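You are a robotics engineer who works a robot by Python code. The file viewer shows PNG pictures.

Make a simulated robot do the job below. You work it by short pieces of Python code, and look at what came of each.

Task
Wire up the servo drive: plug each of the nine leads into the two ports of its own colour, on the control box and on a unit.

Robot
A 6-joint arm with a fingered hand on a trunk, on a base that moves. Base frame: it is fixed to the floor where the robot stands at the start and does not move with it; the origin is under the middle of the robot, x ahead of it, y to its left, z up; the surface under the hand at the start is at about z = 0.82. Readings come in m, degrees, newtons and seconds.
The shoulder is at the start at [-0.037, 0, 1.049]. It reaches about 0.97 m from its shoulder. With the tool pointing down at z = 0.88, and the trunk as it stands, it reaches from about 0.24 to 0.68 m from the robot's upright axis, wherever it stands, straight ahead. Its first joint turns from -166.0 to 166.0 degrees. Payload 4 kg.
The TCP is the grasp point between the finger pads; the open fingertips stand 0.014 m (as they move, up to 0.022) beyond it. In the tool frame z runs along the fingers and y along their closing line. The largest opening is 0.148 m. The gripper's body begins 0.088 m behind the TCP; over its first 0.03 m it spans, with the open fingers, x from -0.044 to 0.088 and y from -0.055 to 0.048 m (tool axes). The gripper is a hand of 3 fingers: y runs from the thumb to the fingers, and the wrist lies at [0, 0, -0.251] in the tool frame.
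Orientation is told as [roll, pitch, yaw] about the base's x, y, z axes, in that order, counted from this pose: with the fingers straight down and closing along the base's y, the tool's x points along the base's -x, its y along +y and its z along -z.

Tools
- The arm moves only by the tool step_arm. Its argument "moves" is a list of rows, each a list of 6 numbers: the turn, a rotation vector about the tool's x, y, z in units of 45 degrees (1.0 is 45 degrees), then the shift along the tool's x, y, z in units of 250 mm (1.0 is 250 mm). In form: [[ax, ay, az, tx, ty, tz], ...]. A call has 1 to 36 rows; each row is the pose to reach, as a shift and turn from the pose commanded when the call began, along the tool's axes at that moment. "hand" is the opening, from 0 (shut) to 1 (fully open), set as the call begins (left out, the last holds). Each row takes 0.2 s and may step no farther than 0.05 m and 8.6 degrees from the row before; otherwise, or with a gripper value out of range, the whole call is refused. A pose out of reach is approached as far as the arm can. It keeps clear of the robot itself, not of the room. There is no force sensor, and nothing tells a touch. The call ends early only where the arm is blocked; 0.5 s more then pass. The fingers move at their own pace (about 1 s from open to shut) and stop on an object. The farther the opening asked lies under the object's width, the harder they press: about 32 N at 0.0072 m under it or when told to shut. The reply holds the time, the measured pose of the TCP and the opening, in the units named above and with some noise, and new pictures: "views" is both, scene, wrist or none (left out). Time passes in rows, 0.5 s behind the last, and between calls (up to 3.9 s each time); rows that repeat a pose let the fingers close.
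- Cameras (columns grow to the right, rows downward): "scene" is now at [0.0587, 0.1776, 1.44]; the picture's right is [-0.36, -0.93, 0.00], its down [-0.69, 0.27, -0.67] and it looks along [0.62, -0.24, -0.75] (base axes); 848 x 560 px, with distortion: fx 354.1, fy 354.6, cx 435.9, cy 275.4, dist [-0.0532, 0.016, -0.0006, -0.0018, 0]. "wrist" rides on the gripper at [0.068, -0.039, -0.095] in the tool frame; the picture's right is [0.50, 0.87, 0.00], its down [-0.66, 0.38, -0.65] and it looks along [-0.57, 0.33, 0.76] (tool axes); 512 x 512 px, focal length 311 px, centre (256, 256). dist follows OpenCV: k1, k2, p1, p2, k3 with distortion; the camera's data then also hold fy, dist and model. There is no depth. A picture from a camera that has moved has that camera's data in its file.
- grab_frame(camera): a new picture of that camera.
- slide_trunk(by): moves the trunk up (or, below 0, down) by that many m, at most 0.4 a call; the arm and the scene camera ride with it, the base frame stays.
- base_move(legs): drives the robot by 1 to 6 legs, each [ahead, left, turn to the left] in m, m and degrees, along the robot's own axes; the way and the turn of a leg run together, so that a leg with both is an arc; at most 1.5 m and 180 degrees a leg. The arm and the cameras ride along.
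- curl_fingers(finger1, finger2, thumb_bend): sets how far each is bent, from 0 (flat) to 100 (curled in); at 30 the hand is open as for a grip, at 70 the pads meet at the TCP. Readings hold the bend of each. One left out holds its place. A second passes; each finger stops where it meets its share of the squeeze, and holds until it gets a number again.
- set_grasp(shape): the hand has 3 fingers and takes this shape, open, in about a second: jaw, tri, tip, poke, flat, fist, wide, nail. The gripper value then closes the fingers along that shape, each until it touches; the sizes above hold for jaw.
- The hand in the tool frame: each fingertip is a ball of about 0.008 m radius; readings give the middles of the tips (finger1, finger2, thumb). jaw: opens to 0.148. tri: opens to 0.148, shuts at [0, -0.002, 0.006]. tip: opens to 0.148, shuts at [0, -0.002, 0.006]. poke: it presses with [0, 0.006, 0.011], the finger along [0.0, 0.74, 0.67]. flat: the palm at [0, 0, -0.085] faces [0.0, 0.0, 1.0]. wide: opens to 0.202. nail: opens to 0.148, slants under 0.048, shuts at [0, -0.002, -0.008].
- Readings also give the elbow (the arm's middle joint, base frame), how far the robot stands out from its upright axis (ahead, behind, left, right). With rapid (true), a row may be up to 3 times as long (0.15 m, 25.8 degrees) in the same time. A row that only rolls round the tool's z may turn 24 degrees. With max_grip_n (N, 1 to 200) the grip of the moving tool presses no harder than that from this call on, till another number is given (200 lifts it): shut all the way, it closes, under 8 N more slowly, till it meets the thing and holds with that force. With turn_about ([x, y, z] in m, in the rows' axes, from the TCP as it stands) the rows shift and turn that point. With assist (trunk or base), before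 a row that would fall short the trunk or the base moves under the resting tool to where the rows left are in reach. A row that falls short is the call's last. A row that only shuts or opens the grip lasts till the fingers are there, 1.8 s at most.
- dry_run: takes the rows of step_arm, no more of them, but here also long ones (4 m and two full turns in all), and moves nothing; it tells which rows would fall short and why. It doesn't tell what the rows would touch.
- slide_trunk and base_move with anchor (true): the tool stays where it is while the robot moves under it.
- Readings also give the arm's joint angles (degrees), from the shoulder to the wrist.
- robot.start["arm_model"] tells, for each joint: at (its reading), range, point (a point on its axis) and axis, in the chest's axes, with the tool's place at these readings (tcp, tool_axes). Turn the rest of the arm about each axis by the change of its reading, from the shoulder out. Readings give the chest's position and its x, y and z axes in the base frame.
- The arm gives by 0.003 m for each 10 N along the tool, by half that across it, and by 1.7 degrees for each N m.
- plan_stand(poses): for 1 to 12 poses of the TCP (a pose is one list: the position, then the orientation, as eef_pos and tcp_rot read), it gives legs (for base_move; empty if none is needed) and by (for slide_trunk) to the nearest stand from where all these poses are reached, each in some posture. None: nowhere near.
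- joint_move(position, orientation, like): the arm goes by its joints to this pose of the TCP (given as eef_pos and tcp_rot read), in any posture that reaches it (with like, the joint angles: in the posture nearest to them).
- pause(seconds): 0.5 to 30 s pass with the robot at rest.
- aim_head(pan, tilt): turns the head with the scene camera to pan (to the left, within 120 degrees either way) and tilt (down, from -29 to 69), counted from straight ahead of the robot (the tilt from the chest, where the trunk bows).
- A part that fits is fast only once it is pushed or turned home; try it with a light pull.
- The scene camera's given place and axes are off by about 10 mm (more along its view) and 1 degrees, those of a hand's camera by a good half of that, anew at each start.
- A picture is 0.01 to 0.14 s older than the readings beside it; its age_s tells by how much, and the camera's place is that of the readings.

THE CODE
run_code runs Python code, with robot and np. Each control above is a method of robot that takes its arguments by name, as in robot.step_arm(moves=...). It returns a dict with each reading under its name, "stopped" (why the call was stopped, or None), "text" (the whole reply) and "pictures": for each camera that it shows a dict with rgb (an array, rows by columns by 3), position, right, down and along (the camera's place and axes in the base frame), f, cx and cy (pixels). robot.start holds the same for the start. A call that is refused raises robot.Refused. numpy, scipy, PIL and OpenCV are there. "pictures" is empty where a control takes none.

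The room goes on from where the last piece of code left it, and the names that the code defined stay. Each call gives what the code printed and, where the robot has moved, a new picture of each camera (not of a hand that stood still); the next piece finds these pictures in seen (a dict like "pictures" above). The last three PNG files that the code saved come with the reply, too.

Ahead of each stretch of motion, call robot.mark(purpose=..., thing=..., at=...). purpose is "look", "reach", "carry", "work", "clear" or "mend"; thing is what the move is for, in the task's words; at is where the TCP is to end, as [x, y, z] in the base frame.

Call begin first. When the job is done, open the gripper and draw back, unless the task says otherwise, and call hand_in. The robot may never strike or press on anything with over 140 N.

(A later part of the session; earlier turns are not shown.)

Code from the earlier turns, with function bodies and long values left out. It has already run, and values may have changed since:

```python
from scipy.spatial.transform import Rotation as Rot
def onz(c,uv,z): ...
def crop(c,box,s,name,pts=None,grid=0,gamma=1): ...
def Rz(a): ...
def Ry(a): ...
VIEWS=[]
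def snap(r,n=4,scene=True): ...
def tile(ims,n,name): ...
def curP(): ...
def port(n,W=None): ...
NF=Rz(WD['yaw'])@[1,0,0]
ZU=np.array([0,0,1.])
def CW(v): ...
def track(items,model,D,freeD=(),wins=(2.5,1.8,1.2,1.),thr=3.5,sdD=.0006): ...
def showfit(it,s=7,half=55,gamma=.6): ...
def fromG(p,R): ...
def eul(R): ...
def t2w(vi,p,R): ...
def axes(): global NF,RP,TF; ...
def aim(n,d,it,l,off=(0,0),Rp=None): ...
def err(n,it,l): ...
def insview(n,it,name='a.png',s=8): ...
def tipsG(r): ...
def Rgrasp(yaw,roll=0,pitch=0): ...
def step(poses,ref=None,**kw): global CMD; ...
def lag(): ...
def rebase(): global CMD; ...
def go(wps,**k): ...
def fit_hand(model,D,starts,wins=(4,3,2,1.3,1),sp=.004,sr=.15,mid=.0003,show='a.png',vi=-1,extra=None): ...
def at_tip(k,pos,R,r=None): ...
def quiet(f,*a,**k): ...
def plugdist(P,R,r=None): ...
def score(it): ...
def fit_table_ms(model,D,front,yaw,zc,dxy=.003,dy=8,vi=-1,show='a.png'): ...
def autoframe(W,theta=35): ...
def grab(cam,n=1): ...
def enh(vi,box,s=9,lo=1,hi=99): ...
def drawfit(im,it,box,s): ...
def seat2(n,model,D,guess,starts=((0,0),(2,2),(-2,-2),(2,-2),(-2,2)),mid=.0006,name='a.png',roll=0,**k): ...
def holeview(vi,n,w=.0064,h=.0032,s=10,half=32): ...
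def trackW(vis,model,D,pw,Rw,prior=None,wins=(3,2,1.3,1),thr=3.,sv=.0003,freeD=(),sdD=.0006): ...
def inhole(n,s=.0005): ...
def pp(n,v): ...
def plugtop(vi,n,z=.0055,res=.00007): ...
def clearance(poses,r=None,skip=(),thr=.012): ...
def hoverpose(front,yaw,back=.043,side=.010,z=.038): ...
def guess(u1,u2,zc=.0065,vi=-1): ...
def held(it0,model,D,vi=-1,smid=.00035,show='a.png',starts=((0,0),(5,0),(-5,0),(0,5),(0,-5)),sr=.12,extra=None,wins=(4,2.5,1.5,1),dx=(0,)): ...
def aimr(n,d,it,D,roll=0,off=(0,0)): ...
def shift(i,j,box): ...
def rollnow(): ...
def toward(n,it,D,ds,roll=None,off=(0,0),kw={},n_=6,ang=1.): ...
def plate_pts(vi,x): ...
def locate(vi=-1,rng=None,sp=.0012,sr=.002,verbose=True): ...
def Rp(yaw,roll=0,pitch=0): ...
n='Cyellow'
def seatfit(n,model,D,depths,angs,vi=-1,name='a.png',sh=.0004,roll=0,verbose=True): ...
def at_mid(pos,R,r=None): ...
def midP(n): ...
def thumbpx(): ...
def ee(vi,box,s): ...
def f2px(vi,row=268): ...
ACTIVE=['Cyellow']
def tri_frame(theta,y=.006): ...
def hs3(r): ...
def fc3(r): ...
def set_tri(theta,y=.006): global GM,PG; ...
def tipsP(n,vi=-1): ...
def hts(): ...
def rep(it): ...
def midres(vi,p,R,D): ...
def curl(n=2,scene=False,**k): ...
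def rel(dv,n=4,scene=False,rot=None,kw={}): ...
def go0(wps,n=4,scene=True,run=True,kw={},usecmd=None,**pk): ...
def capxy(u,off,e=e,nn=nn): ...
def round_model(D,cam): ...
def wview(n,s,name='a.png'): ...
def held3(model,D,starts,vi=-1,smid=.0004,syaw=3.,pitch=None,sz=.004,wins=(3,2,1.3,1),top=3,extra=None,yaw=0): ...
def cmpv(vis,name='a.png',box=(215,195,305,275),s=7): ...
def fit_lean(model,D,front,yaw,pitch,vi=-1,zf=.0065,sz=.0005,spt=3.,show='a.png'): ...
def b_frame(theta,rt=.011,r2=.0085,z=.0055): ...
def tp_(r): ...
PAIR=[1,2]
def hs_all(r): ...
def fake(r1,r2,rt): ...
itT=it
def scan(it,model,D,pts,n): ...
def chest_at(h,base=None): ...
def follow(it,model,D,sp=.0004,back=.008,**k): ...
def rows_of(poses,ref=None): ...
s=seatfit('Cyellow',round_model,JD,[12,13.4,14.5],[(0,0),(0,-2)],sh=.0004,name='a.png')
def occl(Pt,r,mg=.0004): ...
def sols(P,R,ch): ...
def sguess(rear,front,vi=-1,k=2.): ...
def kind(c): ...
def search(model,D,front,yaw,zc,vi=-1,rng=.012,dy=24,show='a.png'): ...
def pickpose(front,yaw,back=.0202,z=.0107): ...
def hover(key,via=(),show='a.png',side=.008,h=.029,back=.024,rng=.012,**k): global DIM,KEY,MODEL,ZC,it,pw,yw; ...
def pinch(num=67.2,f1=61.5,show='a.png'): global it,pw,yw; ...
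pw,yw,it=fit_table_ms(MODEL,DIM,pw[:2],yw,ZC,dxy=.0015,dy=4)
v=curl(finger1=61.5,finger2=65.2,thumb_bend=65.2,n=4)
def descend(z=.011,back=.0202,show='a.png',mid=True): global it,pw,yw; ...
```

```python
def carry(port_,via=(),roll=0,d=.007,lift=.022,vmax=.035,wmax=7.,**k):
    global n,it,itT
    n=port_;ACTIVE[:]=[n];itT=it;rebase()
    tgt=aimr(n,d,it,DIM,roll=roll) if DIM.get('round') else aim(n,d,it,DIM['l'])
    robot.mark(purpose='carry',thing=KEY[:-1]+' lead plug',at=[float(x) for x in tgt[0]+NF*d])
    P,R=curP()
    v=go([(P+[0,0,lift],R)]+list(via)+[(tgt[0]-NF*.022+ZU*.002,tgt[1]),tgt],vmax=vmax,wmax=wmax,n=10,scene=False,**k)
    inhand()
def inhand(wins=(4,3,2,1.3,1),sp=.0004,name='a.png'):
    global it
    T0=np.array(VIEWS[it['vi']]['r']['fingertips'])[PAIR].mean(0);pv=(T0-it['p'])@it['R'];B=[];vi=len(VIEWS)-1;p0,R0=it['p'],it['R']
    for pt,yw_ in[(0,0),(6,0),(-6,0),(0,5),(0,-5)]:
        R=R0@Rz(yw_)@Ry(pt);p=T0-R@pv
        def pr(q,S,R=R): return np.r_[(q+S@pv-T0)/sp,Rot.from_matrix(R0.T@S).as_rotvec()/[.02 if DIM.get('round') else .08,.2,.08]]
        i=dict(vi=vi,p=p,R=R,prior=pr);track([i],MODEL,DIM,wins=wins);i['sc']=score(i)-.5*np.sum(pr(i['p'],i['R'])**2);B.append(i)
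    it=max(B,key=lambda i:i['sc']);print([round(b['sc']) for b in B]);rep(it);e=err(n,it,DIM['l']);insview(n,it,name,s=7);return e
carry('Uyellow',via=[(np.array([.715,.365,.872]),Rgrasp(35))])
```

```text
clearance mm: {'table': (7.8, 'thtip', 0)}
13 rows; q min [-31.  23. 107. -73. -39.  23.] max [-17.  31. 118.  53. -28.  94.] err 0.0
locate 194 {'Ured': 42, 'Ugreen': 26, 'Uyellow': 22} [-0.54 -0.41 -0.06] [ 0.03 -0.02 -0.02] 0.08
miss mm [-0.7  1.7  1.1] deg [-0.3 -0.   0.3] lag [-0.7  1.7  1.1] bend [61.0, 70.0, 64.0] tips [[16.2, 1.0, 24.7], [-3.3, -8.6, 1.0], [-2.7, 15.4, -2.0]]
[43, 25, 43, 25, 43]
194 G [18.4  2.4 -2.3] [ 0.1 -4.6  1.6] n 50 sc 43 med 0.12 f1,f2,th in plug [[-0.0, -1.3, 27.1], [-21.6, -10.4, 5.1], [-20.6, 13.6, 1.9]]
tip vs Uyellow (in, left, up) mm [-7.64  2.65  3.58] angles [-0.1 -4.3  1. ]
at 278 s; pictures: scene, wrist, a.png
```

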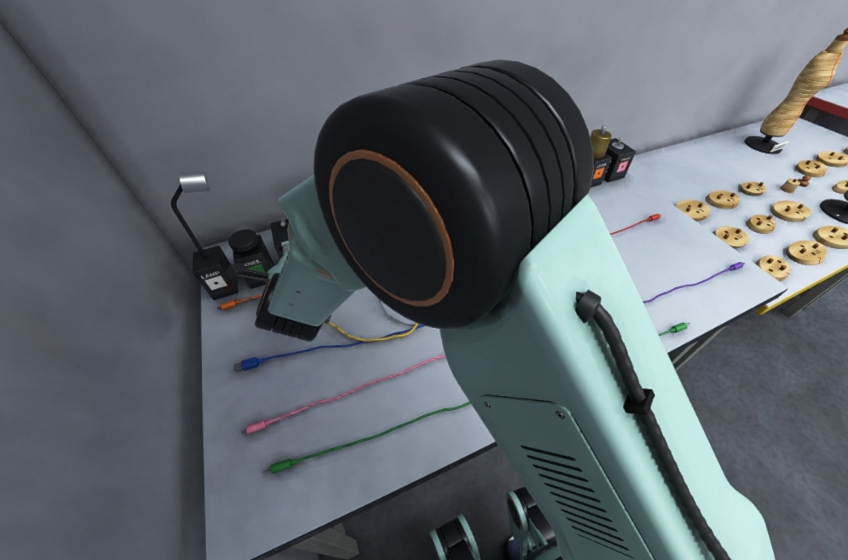

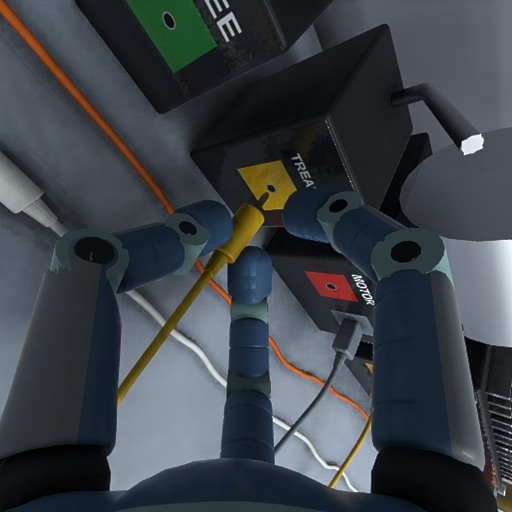

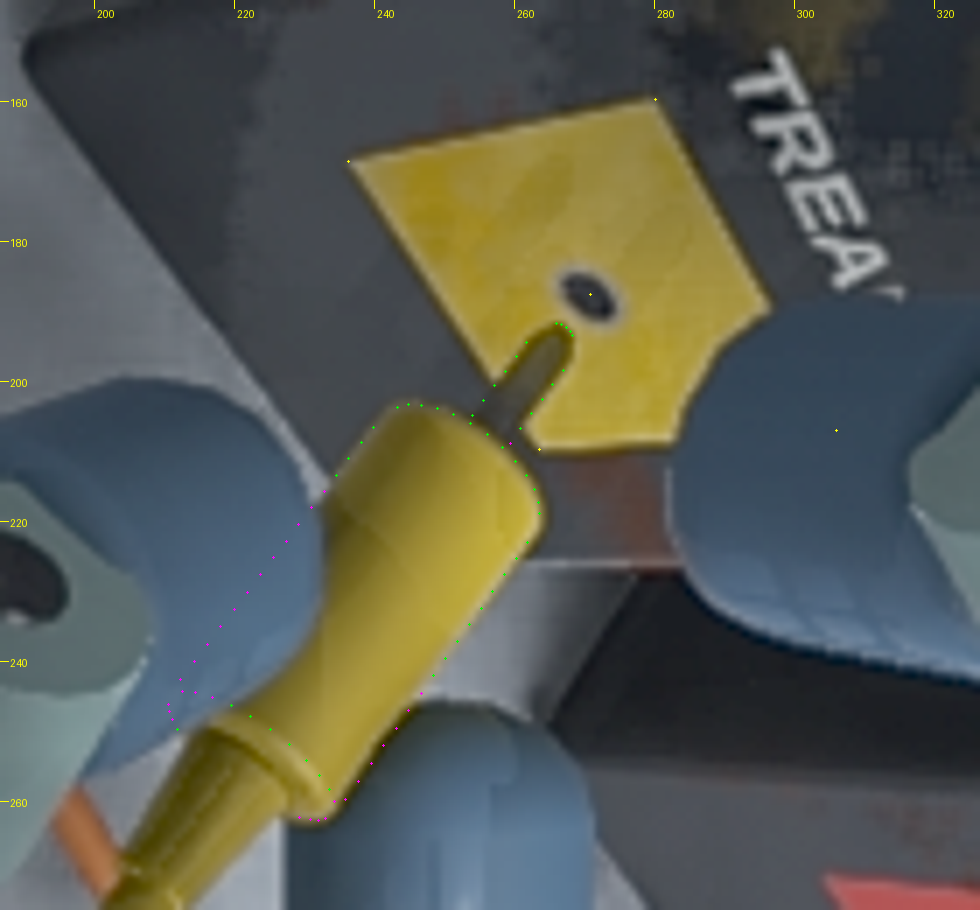

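```python
def tipaim(d,off=(0,0),keep=True):
    """shift (and, unless keep, turn) the hand so that the pin's tip is d mm in front of the hole"""
    P,R=curP();pw_,Rw_=t2w(it['vi'],it['p'],it['R'])
    if not keep: return aimr(n,d/1000,it,DIM,roll=rollnow(),off=np.array(off)/1000) if DIM.get('round') else aim(n,d/1000,it,DIM['l'],off=np.array(off)/1000)
    return P+(pp(n,(-d,off[0],off[1]))-(pw_+Rw_[:,0]*DIM['l'])),R
def align(d=2.,keep=False):
    rebase();g=tipaim(d,keep=keep);P,R=curP()
    robot.mark(purpose='work',thing=KEY[:-1]+' lead plug',at=[float(x) for x in g[0]+NF*(d/1000+DIM['l'])])
    m=g[0]-NF*max(0,(g[0]-P)@NF)*.4
    r=step([(m,g[1]),g]);snap(r,10,False);locate();print('miss',(RP.T@(curP()[0]-g[0])*1000).round(1));return inhand(wins=(2,1.3,1))
e=align(2.0,keep=True)
```

```text
locate 195 {'Ured': 40, 'Ugreen': 25, 'Uyellow': 17} [ 1.21 -0.13  0.36] [ 0.07  0.04 -0.05] 0.07
miss [1.3 0.8 0.6]
[42, 32, 30, 29, 34]
195 G [18.4  2.8 -1.7] [ 0.1 -6.   2.5] n 52 sc 42 med 0.19 f1,f2,th in plug [[0.5, -1.7, 26.5], [-21.8, -10.5, 5.0], [-20.5, 13.5, 1.8]]
tip vs Uyellow (in, left, up) mm [-0.73  1.47  1.53] angles [-0.1 -5.7  1.9]
at 279 s; pictures: scene, wrist, a.png
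```

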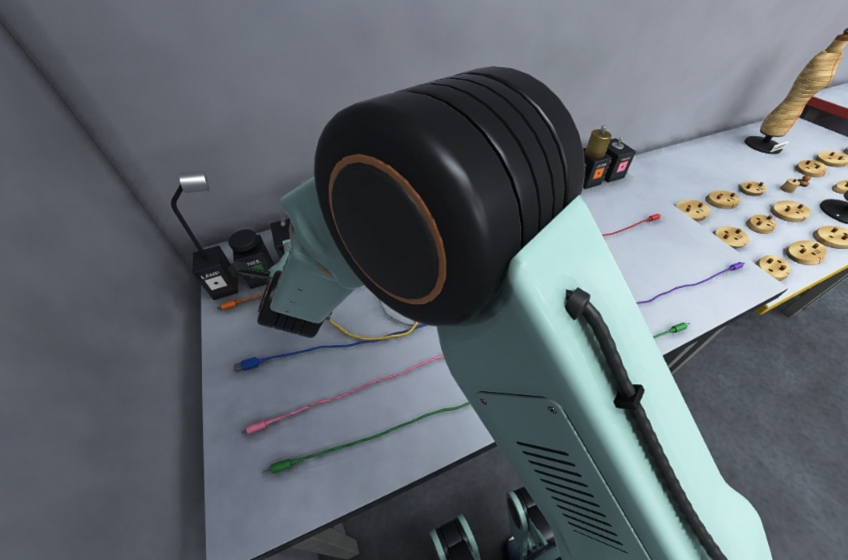

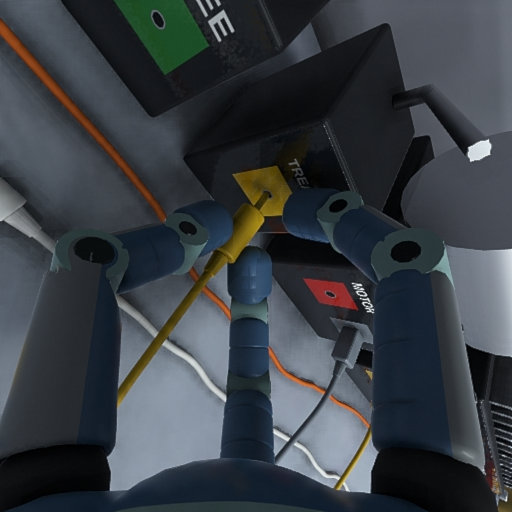

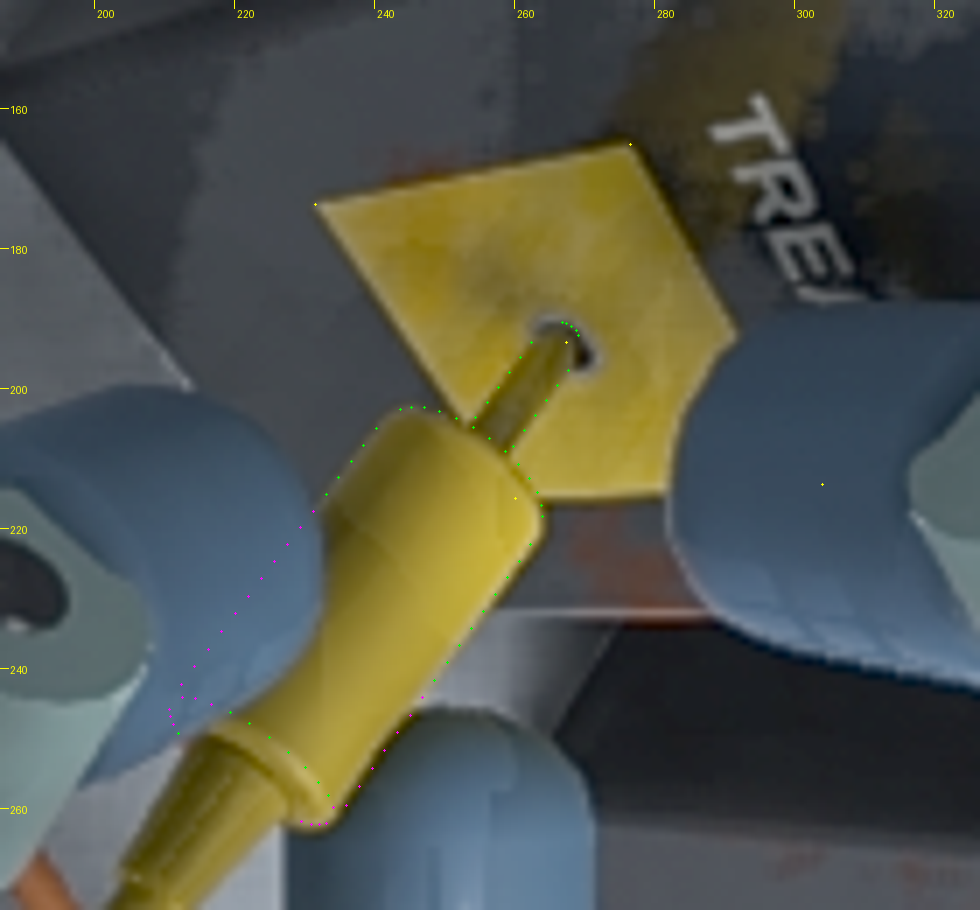

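```python
def inhand_keep(i0):
    global it
    it=dict(i0,vi=len(VIEWS)-1);return err(n,it,DIM['l'])
it_=quiet(lambda:None)
# the plug's picture did not change: keep the pose fitted in view 194
p,R=fromG(np.array([.0184,.0024,-.0023]),Rz(1.6)@Ry(-4.6));itH=dict(it,p=p,R=R);e=inhand_keep(itH)
def enter(depth=4.2,name='a.png'):
    global s
    e=quiet(err,n,it,DIM['l']);lg=lag();d=np.array([depth,0,0])-e+lg*.5
    rel([(min(d[0],max(0,-e[0]-.3)),d[1],d[2]),(d[0]*.6,d[1],d[2]),tuple(d)],n=8)
    e=quiet(err,n,dict(it,vi=len(VIEWS)-1),DIM['l']);a=eul(RP.T@t2w(len(VIEWS)-1,it['p'],it['R'])[1]);print('if rigid',e.round(1),a)
    s=seatfit(n,MODEL,DIM,[e[0],e[0]-2],[(a[2],a[1])],sh=.0005,name=name,roll=a[0]);rep(s)
enter()
```

```text
tip vs Uyellow (in, left, up) mm [-0.71  0.84  0.6 ] angles [-0.2 -4.4  1. ]
locate 196 {'Ured': 39, 'Ugreen': 26, 'Uyellow': 13} [0.64 0.68 1.  ] [ 0.06  0.03 -0.04] 0.08
moved [ 4.85 -0.5  -1.67] asked [ 5.56 -0.44 -0.3 ] lag [ 0.6  0.8 -0.8] tips [[16.2, 1.0, 24.7], [-2.6, -8.7, 1.5], [-2.7, 15.4, -2.0]]
if rigid [ 4.1  0.3 -1.1] [-0.1 -4.3  1. ]
score 38 med 0.14 depth 2.5 ang [ 0.1 -4.  -1.7] rear [-37.    1.2  -2.6] hole [0.1 0. ]
score 33 med 0.25 depth 3.0 ang [-0.3 -9.4  2.9] rear [-36.   -1.5  -6. ] hole [ 0.3 -0. ]
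tips [[-11.3, -1.2, 24.9], [-30.3, -10.7, 1.8], [-30.2, 13.3, -1.7]]
196 G [16.7  2.7 -0.9] [ 0.2 -4.3 -1.1] n 48 sc 38 med 0.14 f1,f2,th in plug [[1.4, -1.6, 25.6], [-18.9, -11.8, 3.9], [-19.7, 12.3, 0.4]]
at 280 s; pictures: scene, wrist, a.png
```

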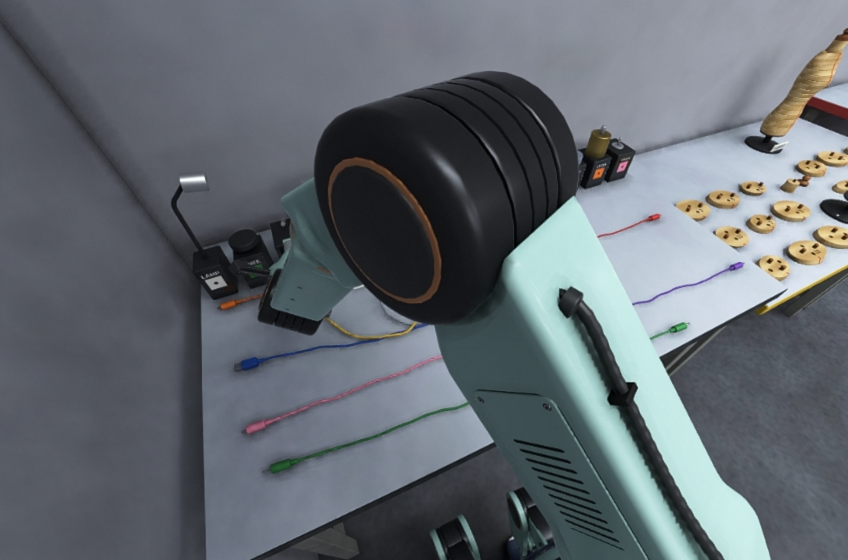

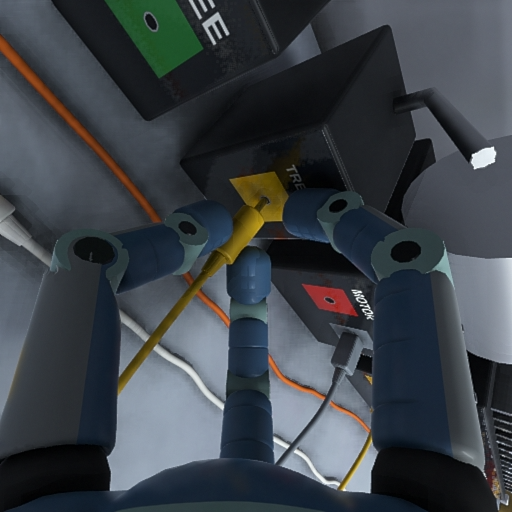

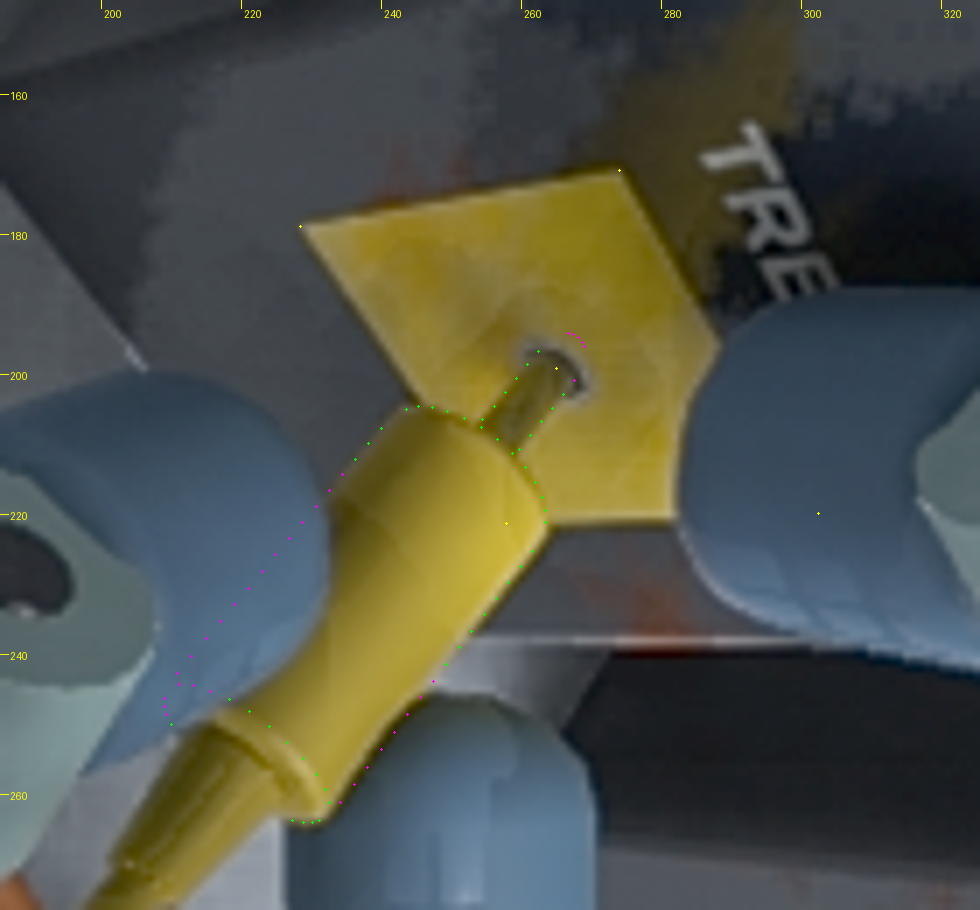

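```python
def seat(ds,angs=None,name='a.png',**k):
    global s
    a=eul(RP.T@s['Rw']);s=seatfit(n,MODEL,DIM,ds,angs or[(a[2],a[1]),(0,0)],sh=.0005,name=name,roll=0 if DIM.get('round') else a[0],**k);rep(s);return s
v=curl(finger1=68,finger2=68,thumb_bend=68,n=6);seat([2.5,3.5],name=None,verbose=False);im0=insview(n,s,None,s=6)
v=rel([(1.2,-.5,.7),(2.2,-.7,1.2)],n=6);seat([3,4,5],name=None);tile([im0,insview(n,s,None,s=6)],2,'a.png')
```

```text
locate 197 {'Ured': 19, 'Ugreen': 26, 'Uyellow': 19} [0.33 1.38 0.92] [ 0.08  0.02 -0.06] 0.08
bend [67.0, 68.0, 68.0] tips [[9.0, 0.2, 14.6], [-1.9, -11.7, -1.2], [0.0, 10.5, -0.7]] lag [ 1.6  0.7 -0.8]
score 15 med 0.17 depth 3.3 ang [-0.  -0.4  0.5] rear [-36.3  -0.7   0. ] hole [-0.4  0.3]
tips [[-17.5, -2.0, 14.9], [-28.6, -13.8, -0.9], [-26.4, 8.4, -0.4]]
197 G [16.5  1.8  0. ] [ 0.3 -0.7  1.2] n 23 sc 16 med 0.17 f1,f2,th in plug [[-7.3, -1.4, 14.7], [-18.7, -13.1, -0.9], [-16.3, 9.0, -0.6]]
locate 198 {'Ured': 22, 'Ugreen': 27, 'Uyellow': 18} [0.07 0.73 1.56] [ 0.05  0.05 -0.05] 0.06
moved [ 1.95 -0.85  2.12] asked [ 2.2 -0.7  1.2] lag [1.3 0.6 0.1] tips [[9.0, 0.2, 14.6], [-0.6, -10.4, -1.1], [0.0, 10.5, -0.7]]
score 10 med 0.27 depth 3.2 ang [-0.1  3.2 -2.4] rear [-36.3   1.2   2.2] hole [-0.3  0.1]
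score 9 med 0.21 depth 4.3 ang [-0.  -2.   1.1] rear [-35.3  -1.   -1.1] hole [-0.3  0.1]
score 9 med 0.26 depth 2.9 ang [-0.  -0.4  1.2] rear [-36.6  -0.5  -0.5] hole [ 0.3 -0.2]
tips [[-15.5, -2.8, 17.0], [-25.4, -13.4, 1.3], [-24.5, 7.5, 1.7]]
198 G [14.5  3.3 -1.6] [ 0.2  2.8 -1.7] n 18 sc 10 med 0.27 f1,f2,th in plug [[-6.2, -3.2, 15.9], [-14.7, -14.1, -0.2], [-14.7, 6.8, 0.2]]
at 282 s; pictures: scene, wrist, a.png
```

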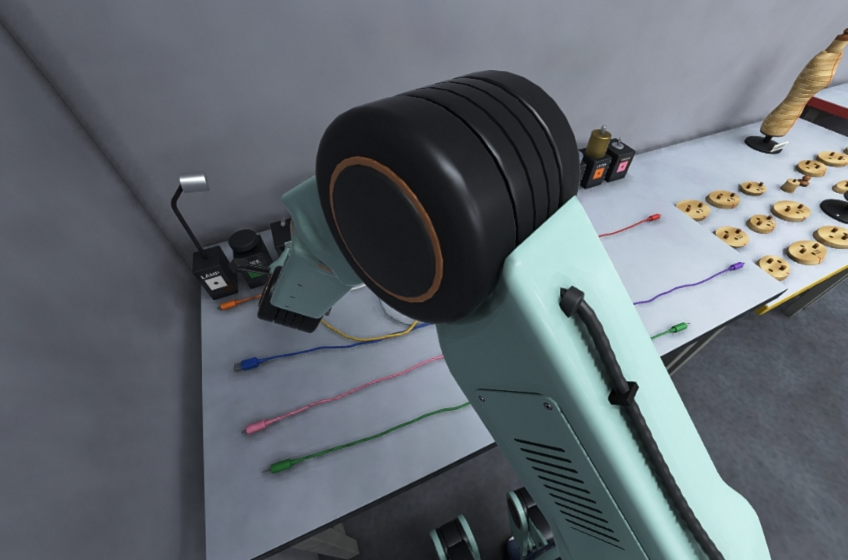

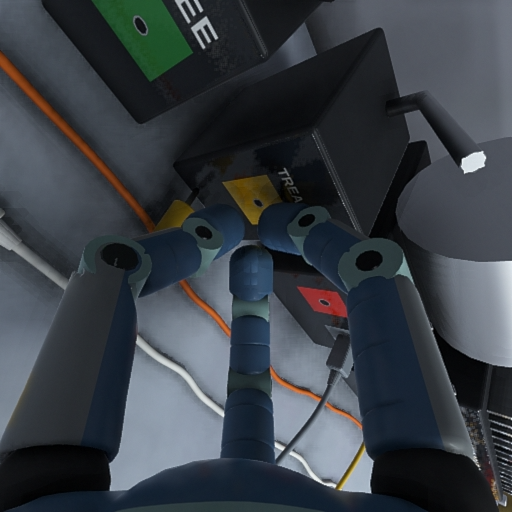

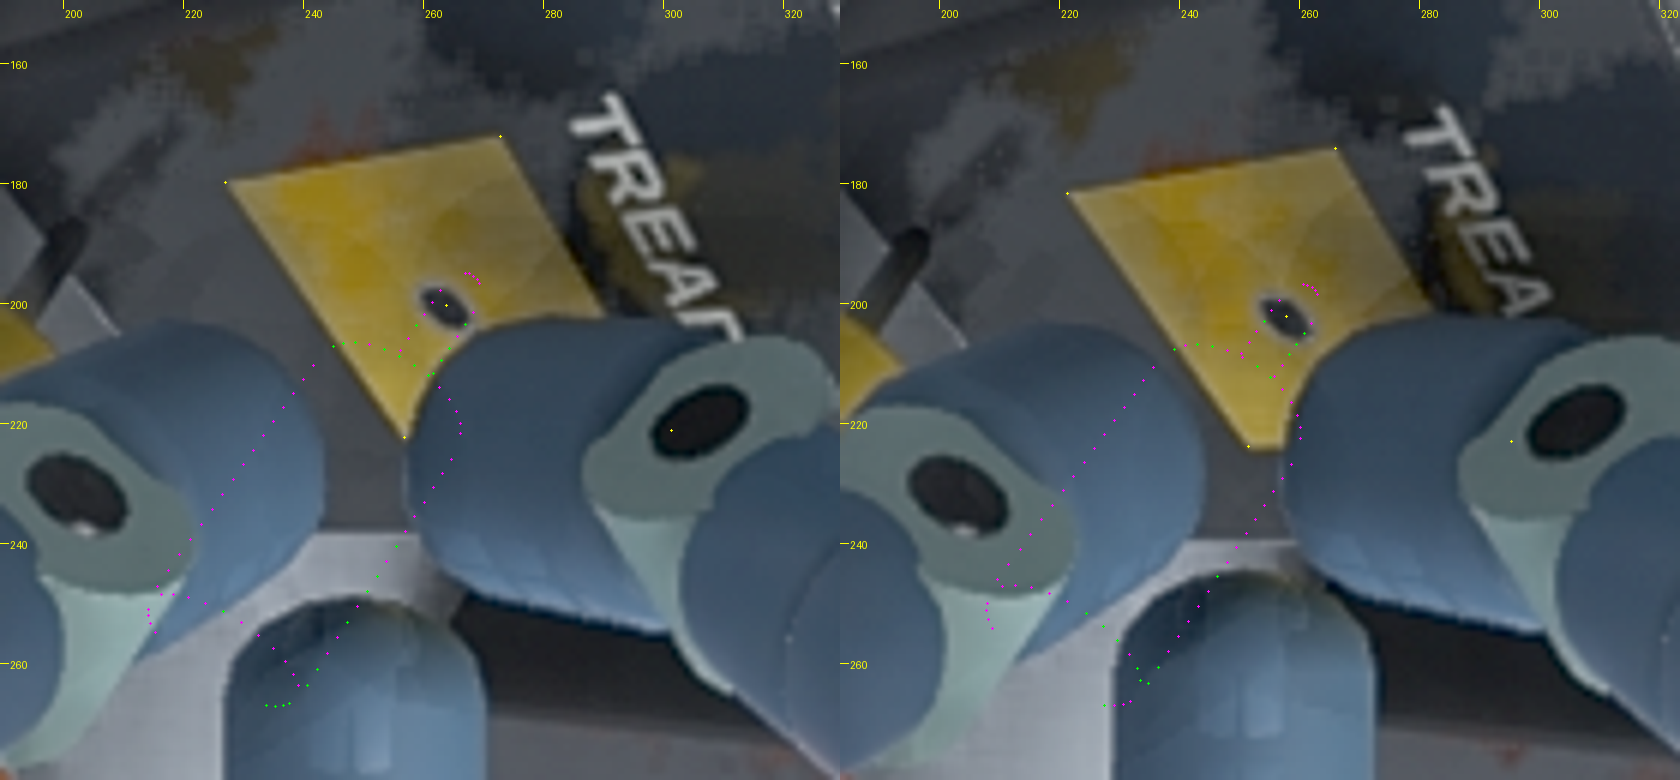

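```python
c=CW(VIEWS[-1]);a=onz(c,[(184,205),(193,187),(166,232)],.8275);print(((a-port(n))@RP*1000).round(1))
f=a[0][:2];y=np.degrees(np.arctan2(*(a[1]-a[2])[1::-1]));print(f,y)
crop(c,(120,150,260,290),6,'b.png',gamma=.6,grid=20)
pw,yw,it=search(MODEL,DIM,f,y,ZC,rng=.008);print(((pw-port(n))@RP*1000).round(1))
```

```text
[[-11.4  11.7 -38.6]
 [ -0.1  14.4 -38.6]
 [-29.4   9.9 -38.6]]
[0.796  0.3384] 11.444393887228353
found [0.7953 0.3375 0.8275] 7.1 off guess [-0.7 -1. ] -4.3 scores [25, 25, 25, 25, 25] med 0.11
[-12.2  10.8 -38.6]
at 282 s; pictures: b.png, a.png
```

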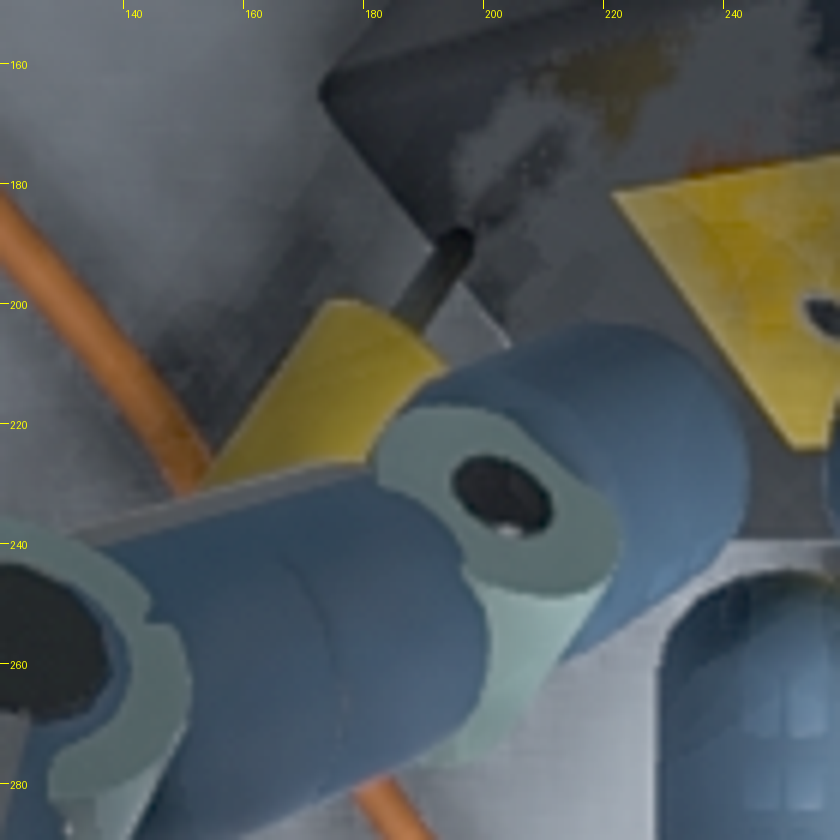

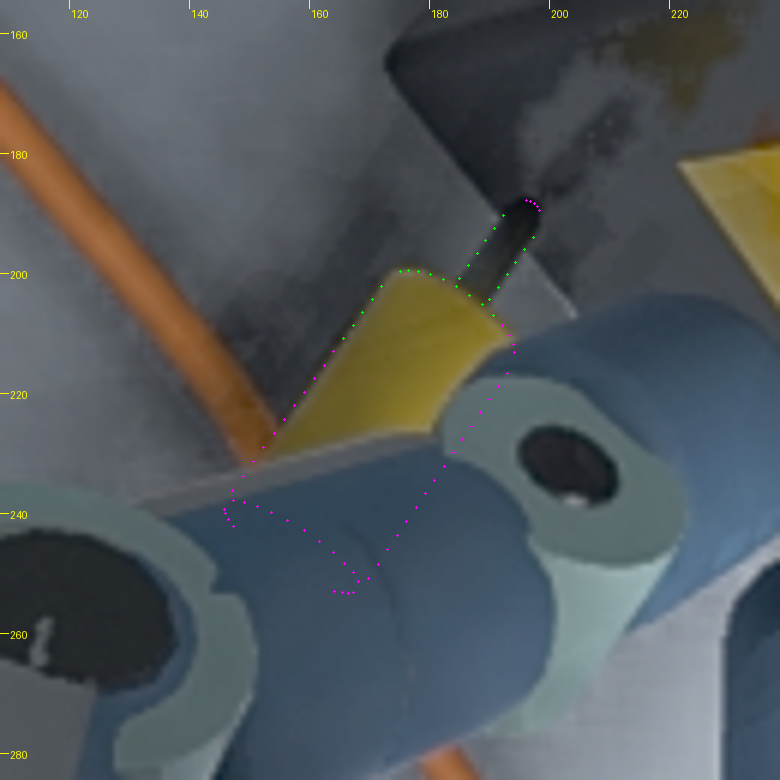

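```python
rebase();v0=len(VIEWS)-1
P=pp(n,(-40,20,-12))
robot.mark(purpose='mend',thing='yellow lead plug',at=[float(x) for x in pp(n,(-35,11,-34))])
v=go([(P,Rgrasp(6))],vmax=.01,n=1,scene=False)
v=curl(finger1=61.5,finger2=65,thumb_bend=65,n=8)
f=pp(n,(-15,13,0));pw,Rw,it=fit_lean(MODEL,DIM,f,7,2,zf=.0095,sz=.002,spt=6,show=None)
pw,Rw,its,_=trackW([v0,len(VIEWS)-1],MODEL,DIM,pw,Rw)
print(((pw-port(n))@RP*1000).round(1),eul(Rw),[round(score(i)) for i in its]);tile([showfit(i,6,55) for i in its],2,'a.png')
```

```text
clearance mm: {'unit': (8.5, 'f1tip', 0)}
6 rows; q min [-30.  30. 105.  46. -33.  22.] max [-29.  31. 107.  53. -32.  28.] err 0.0
locate 199 {'Ugreen': 40, 'Uyellow': 16} [0.07 1.14 1.55] [ 0.03 -0.02  0.02] 0.06
miss mm [-0.2 -0.5 -1.2] deg [-0.  -0.3 -0.1] lag [-0.2 -0.5 -1.2] bend [67.0, 68.0, 68.0] tips [[9.0, 0.2, 14.6], [-0.6, -10.4, -1.1], [0.0, 10.5, -0.7]]
locate 200 {'Ured': 16, 'Ugreen': 39, 'Uyellow': 1} [0.04 1.14 1.54] [ 0.06 -0.01 -0.02] 0.07
bend [61.0, 65.0, 65.0] tips [[16.5, -0.7, 24.7], [-1.7, -15.7, -3.7], [-2.0, 14.4, -3.1]] lag [-0.1 -0.6 -1.2]
[49, 49, 36, 23, 49, 31, 49] [0.7943 0.3381 0.83  ] [-0.1 -1.4  8.4] 0.22
[-13.2  11.6 -36.2] [-0.1 -0.6  7.9] [29, 49]
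at 284 s; pictures: scene, wrist, a.png
```

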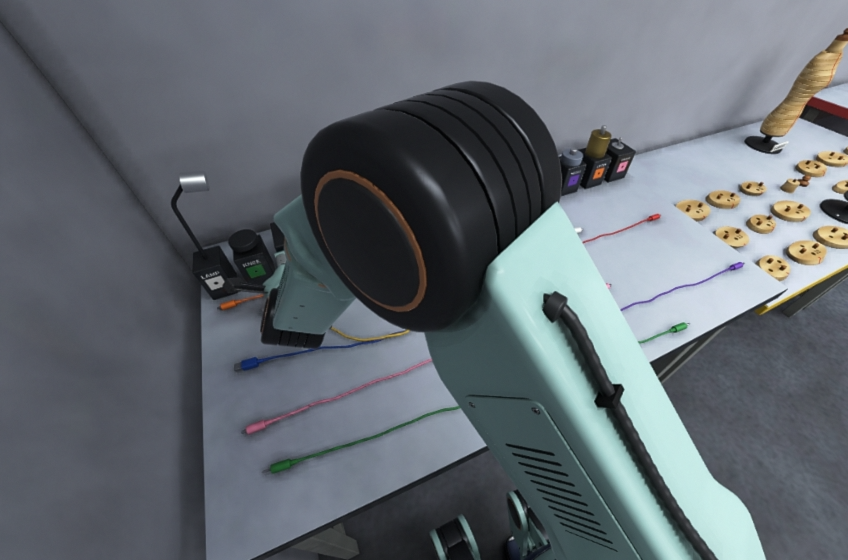

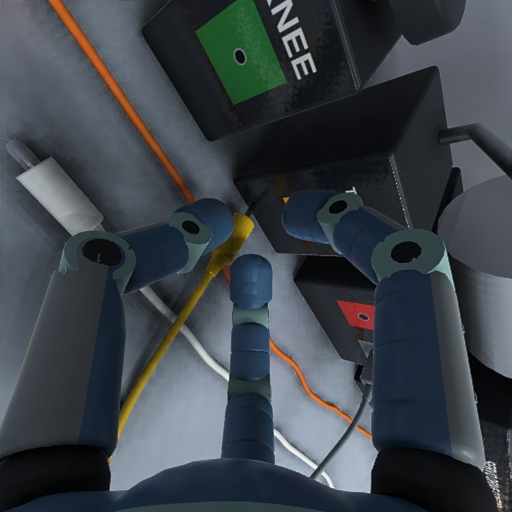

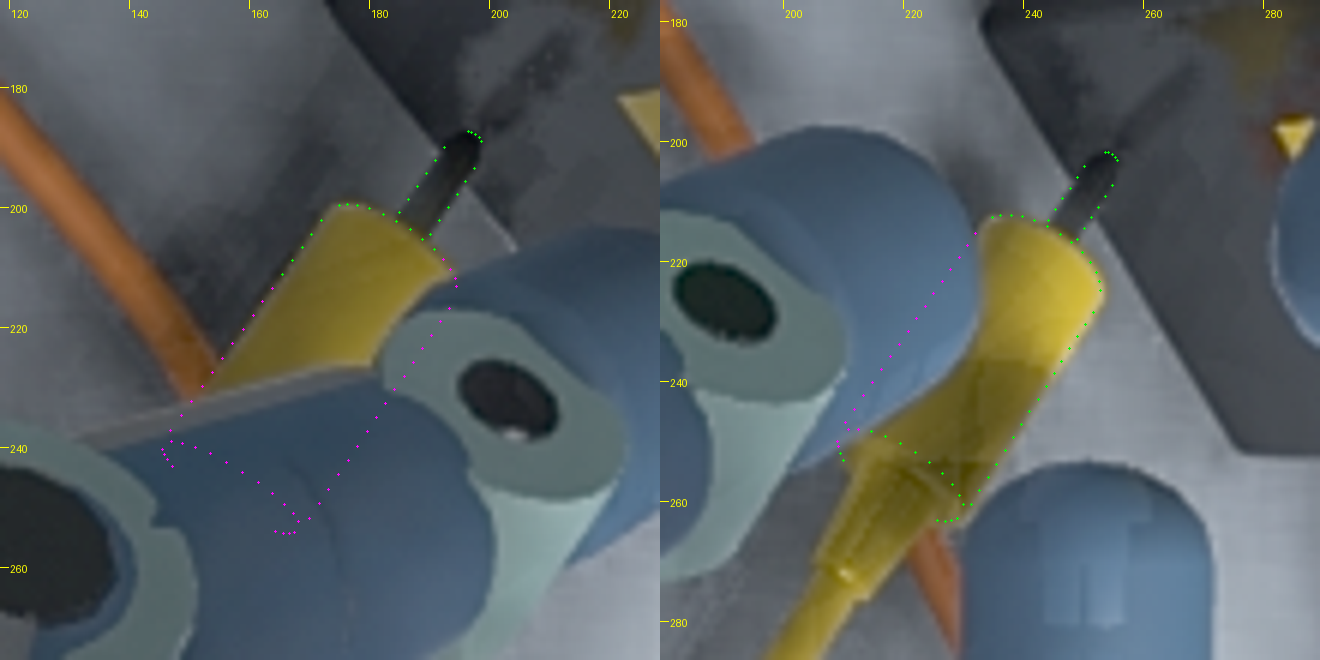

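```python
print(((onz(CW(VIEWS[-1]),[(224,268),(190,196),(270,345)],.8228)-port(n))@RP*1000).round(1))
rebase();yw=eul(Rw)[2];pw=pw-NF*.0005;v1=len(VIEWS)-1
g=pickpose(pw,yw,.0200,.0135)
v=go([(g[0]+[0,0,.011],g[1]),g],vmax=.008,n=6,scene=False,usecmd=False,kw=dict(max_grip_n=22))
pw,Rw,it=fit_lean(MODEL,DIM,pw,yw,0,zf=.0098,sz=.0007,spt=3);rep(it);print(hts(),((pw-port(n))@RP*1000).round(1))
```

```text
[[-37.4  -2.5 -43.3]
 [-27.7  40.1 -43.3]
 [-45.5 -69.3 -43.3]]
clearance mm: {'unit': (9.1, 'f1tip', 3), 'table': (1.8, 'f2tip', 5)}
6 rows; q min [-30.  31. 107.  37. -33.  28.] max [-28.  33. 107.  45. -32.  33.] err 0.0
locate 201 {'Ugreen': 23, 'Uyellow': 11} [-1.49  0.52  0.34] [-0.   -0.02 -0.01] 0.08
miss mm [-0.6  0.5  0.6] deg [0.2 0.1 0. ] lag [-0.6  0.5  0.6] bend [61.0, 65.0, 65.0] tips [[16.5, -0.7, 24.7], [-1.7, -15.7, -3.7], [-2.0, 14.4, -3.1]]
[60, 41, 54, 60, 58, 47, 60] [0.7937 0.3385 0.8308] [-0.   0.   8.8] 0.15
201 G [20.6 -0.2 -4.3] [-0.2 -0.   0.9] n 68 sc 60 med 0.15 f1,f2,th in plug [[-4.1, -0.5, 29.0], [-22.6, -15.1, 0.5], [-22.4, 15.0, 1.2]]
[38.8 10.4 11. ] [-13.7  11.9 -35.3]
at 286 s; pictures: scene, wrist, a.png
```

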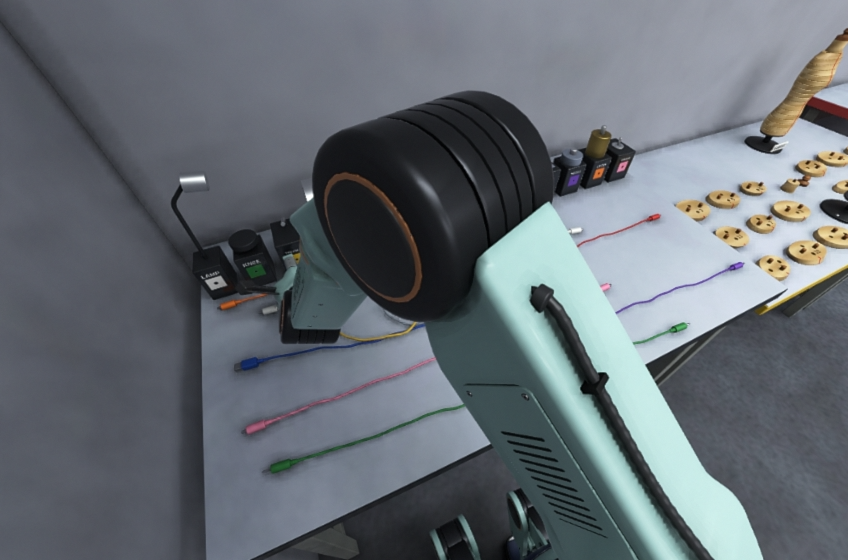

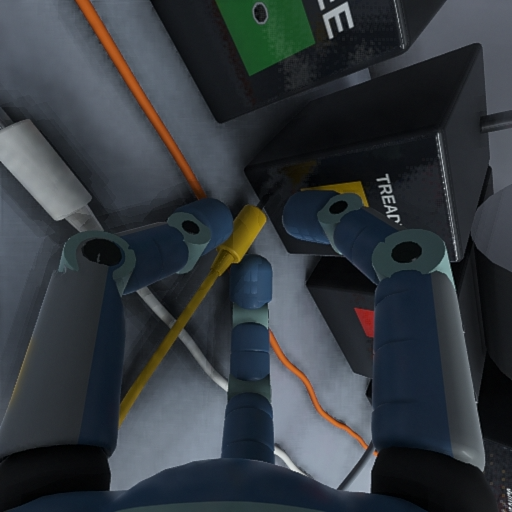

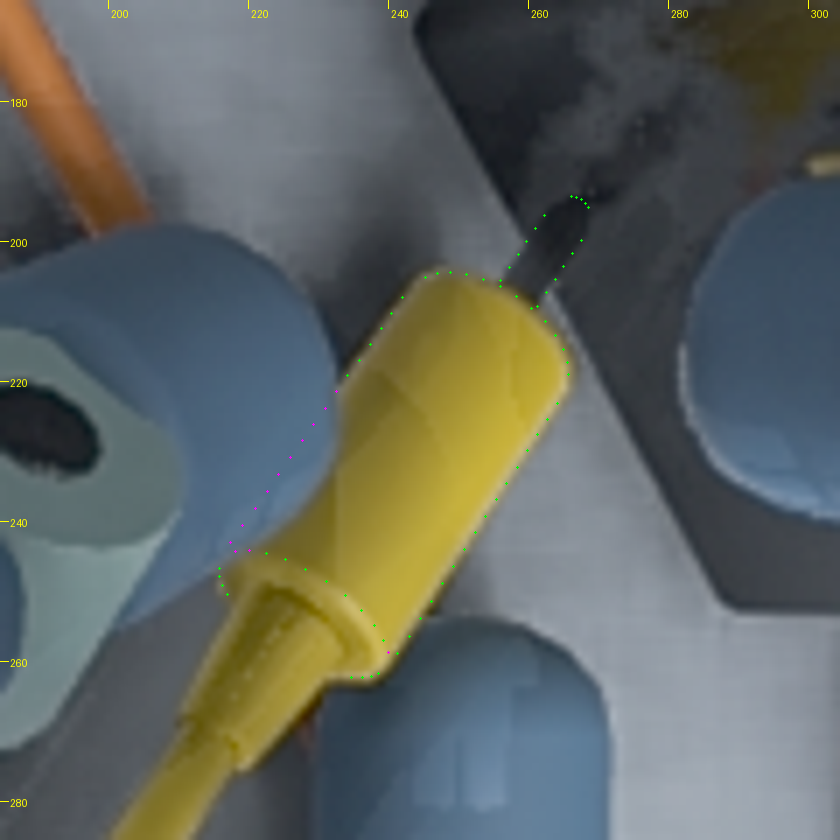

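```python
v=curl(finger1=61.5,finger2=67.2,thumb_bend=67.2,n=6)
pw,Rw,it=fit_lean(MODEL,DIM,pw,eul(Rw)[2],0,zf=.0100,sz=.0007,spt=3,show='b.png');rep(it);print(hts(),((pw-port(n))@RP*1000).round(1))
itT=it;rebase();tgt=aimr(n,.005,it,DIM,roll=0);P,R=curP()
robot.mark(purpose='carry',thing='yellow lead plug',at=[float(x) for x in tgt[0]])
v=go([(P+[0,0,.008]-NF*.006,R),(tgt[0]-NF*.004-ZU*.008,tgt[1]),tgt],vmax=.012,n=10,scene=False)
e=inhand()
```

```text
locate 202 {'Ugreen': 24, 'Uyellow': 12} [-1.6   0.55  0.37] [ 0.   -0.03 -0.02] 0.1
bend [61.0, 67.0, 67.0] tips [[16.5, -0.7, 24.7], [-0.4, -11.7, -2.3], [0.2, 12.5, -2.3]] lag [-0.7  0.5  0.7]
[39, 45, 36, 45, 22, 39, 39] [0.794  0.3396 0.8311] [ 0.   2.2 11.4] 0.1
202 G [21.2  0.7 -4.1] [-0.1  2.2  3.5] n 51 sc 45 med 0.1 f1,f2,th in plug [[-5.8, -1.2, 28.6], [-22.3, -11.1, 0.9], [-20.3, 13.0, 1.0]]
[38.9 11.9 12. ] [-13.4  13.  -34.9]
clearance mm: {'unit': (11.6, 'f1tip', 0), 'table': (5.7, 'f2tip', 0)}
6 rows; q min [-31.  30. 107.  37. -39.  25.] max [-28.  32. 109.  54. -32.  34.] err 0.0
locate 203 {'Ured': 42, 'Ugreen': 27, 'Uyellow': 21} [-0.43  1.79  0.29] [ 0.08  0.02 -0.08] 0.08
miss mm [ 1.6  0.1 -0.4] deg [-0.4  0.   0.1] lag [ 1.6  0.1 -0.4] bend [61.0, 67.0, 67.0] tips [[16.5, -0.7, 24.7], [-0.0, -12.1, -1.3], [0.2, 12.5, -2.3]]
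[41, 41, 42, 42, 41]
203 G [20.8  1.5 -2.7] [-0.1 -2.1  5.2] n 50 sc 43 med 0.19 f1,f2,th in plug [[-3.4, -1.8, 27.5], [-21.8, -11.7, 2.2], [-19.4, 12.8, 1.1]]
tip vs Uyellow (in, left, up) mm [-3.91  1.32  1.88] angles [-0.6 -4.2  1.8]
at 288 s; pictures: scene, wrist, b.png, a.png
```

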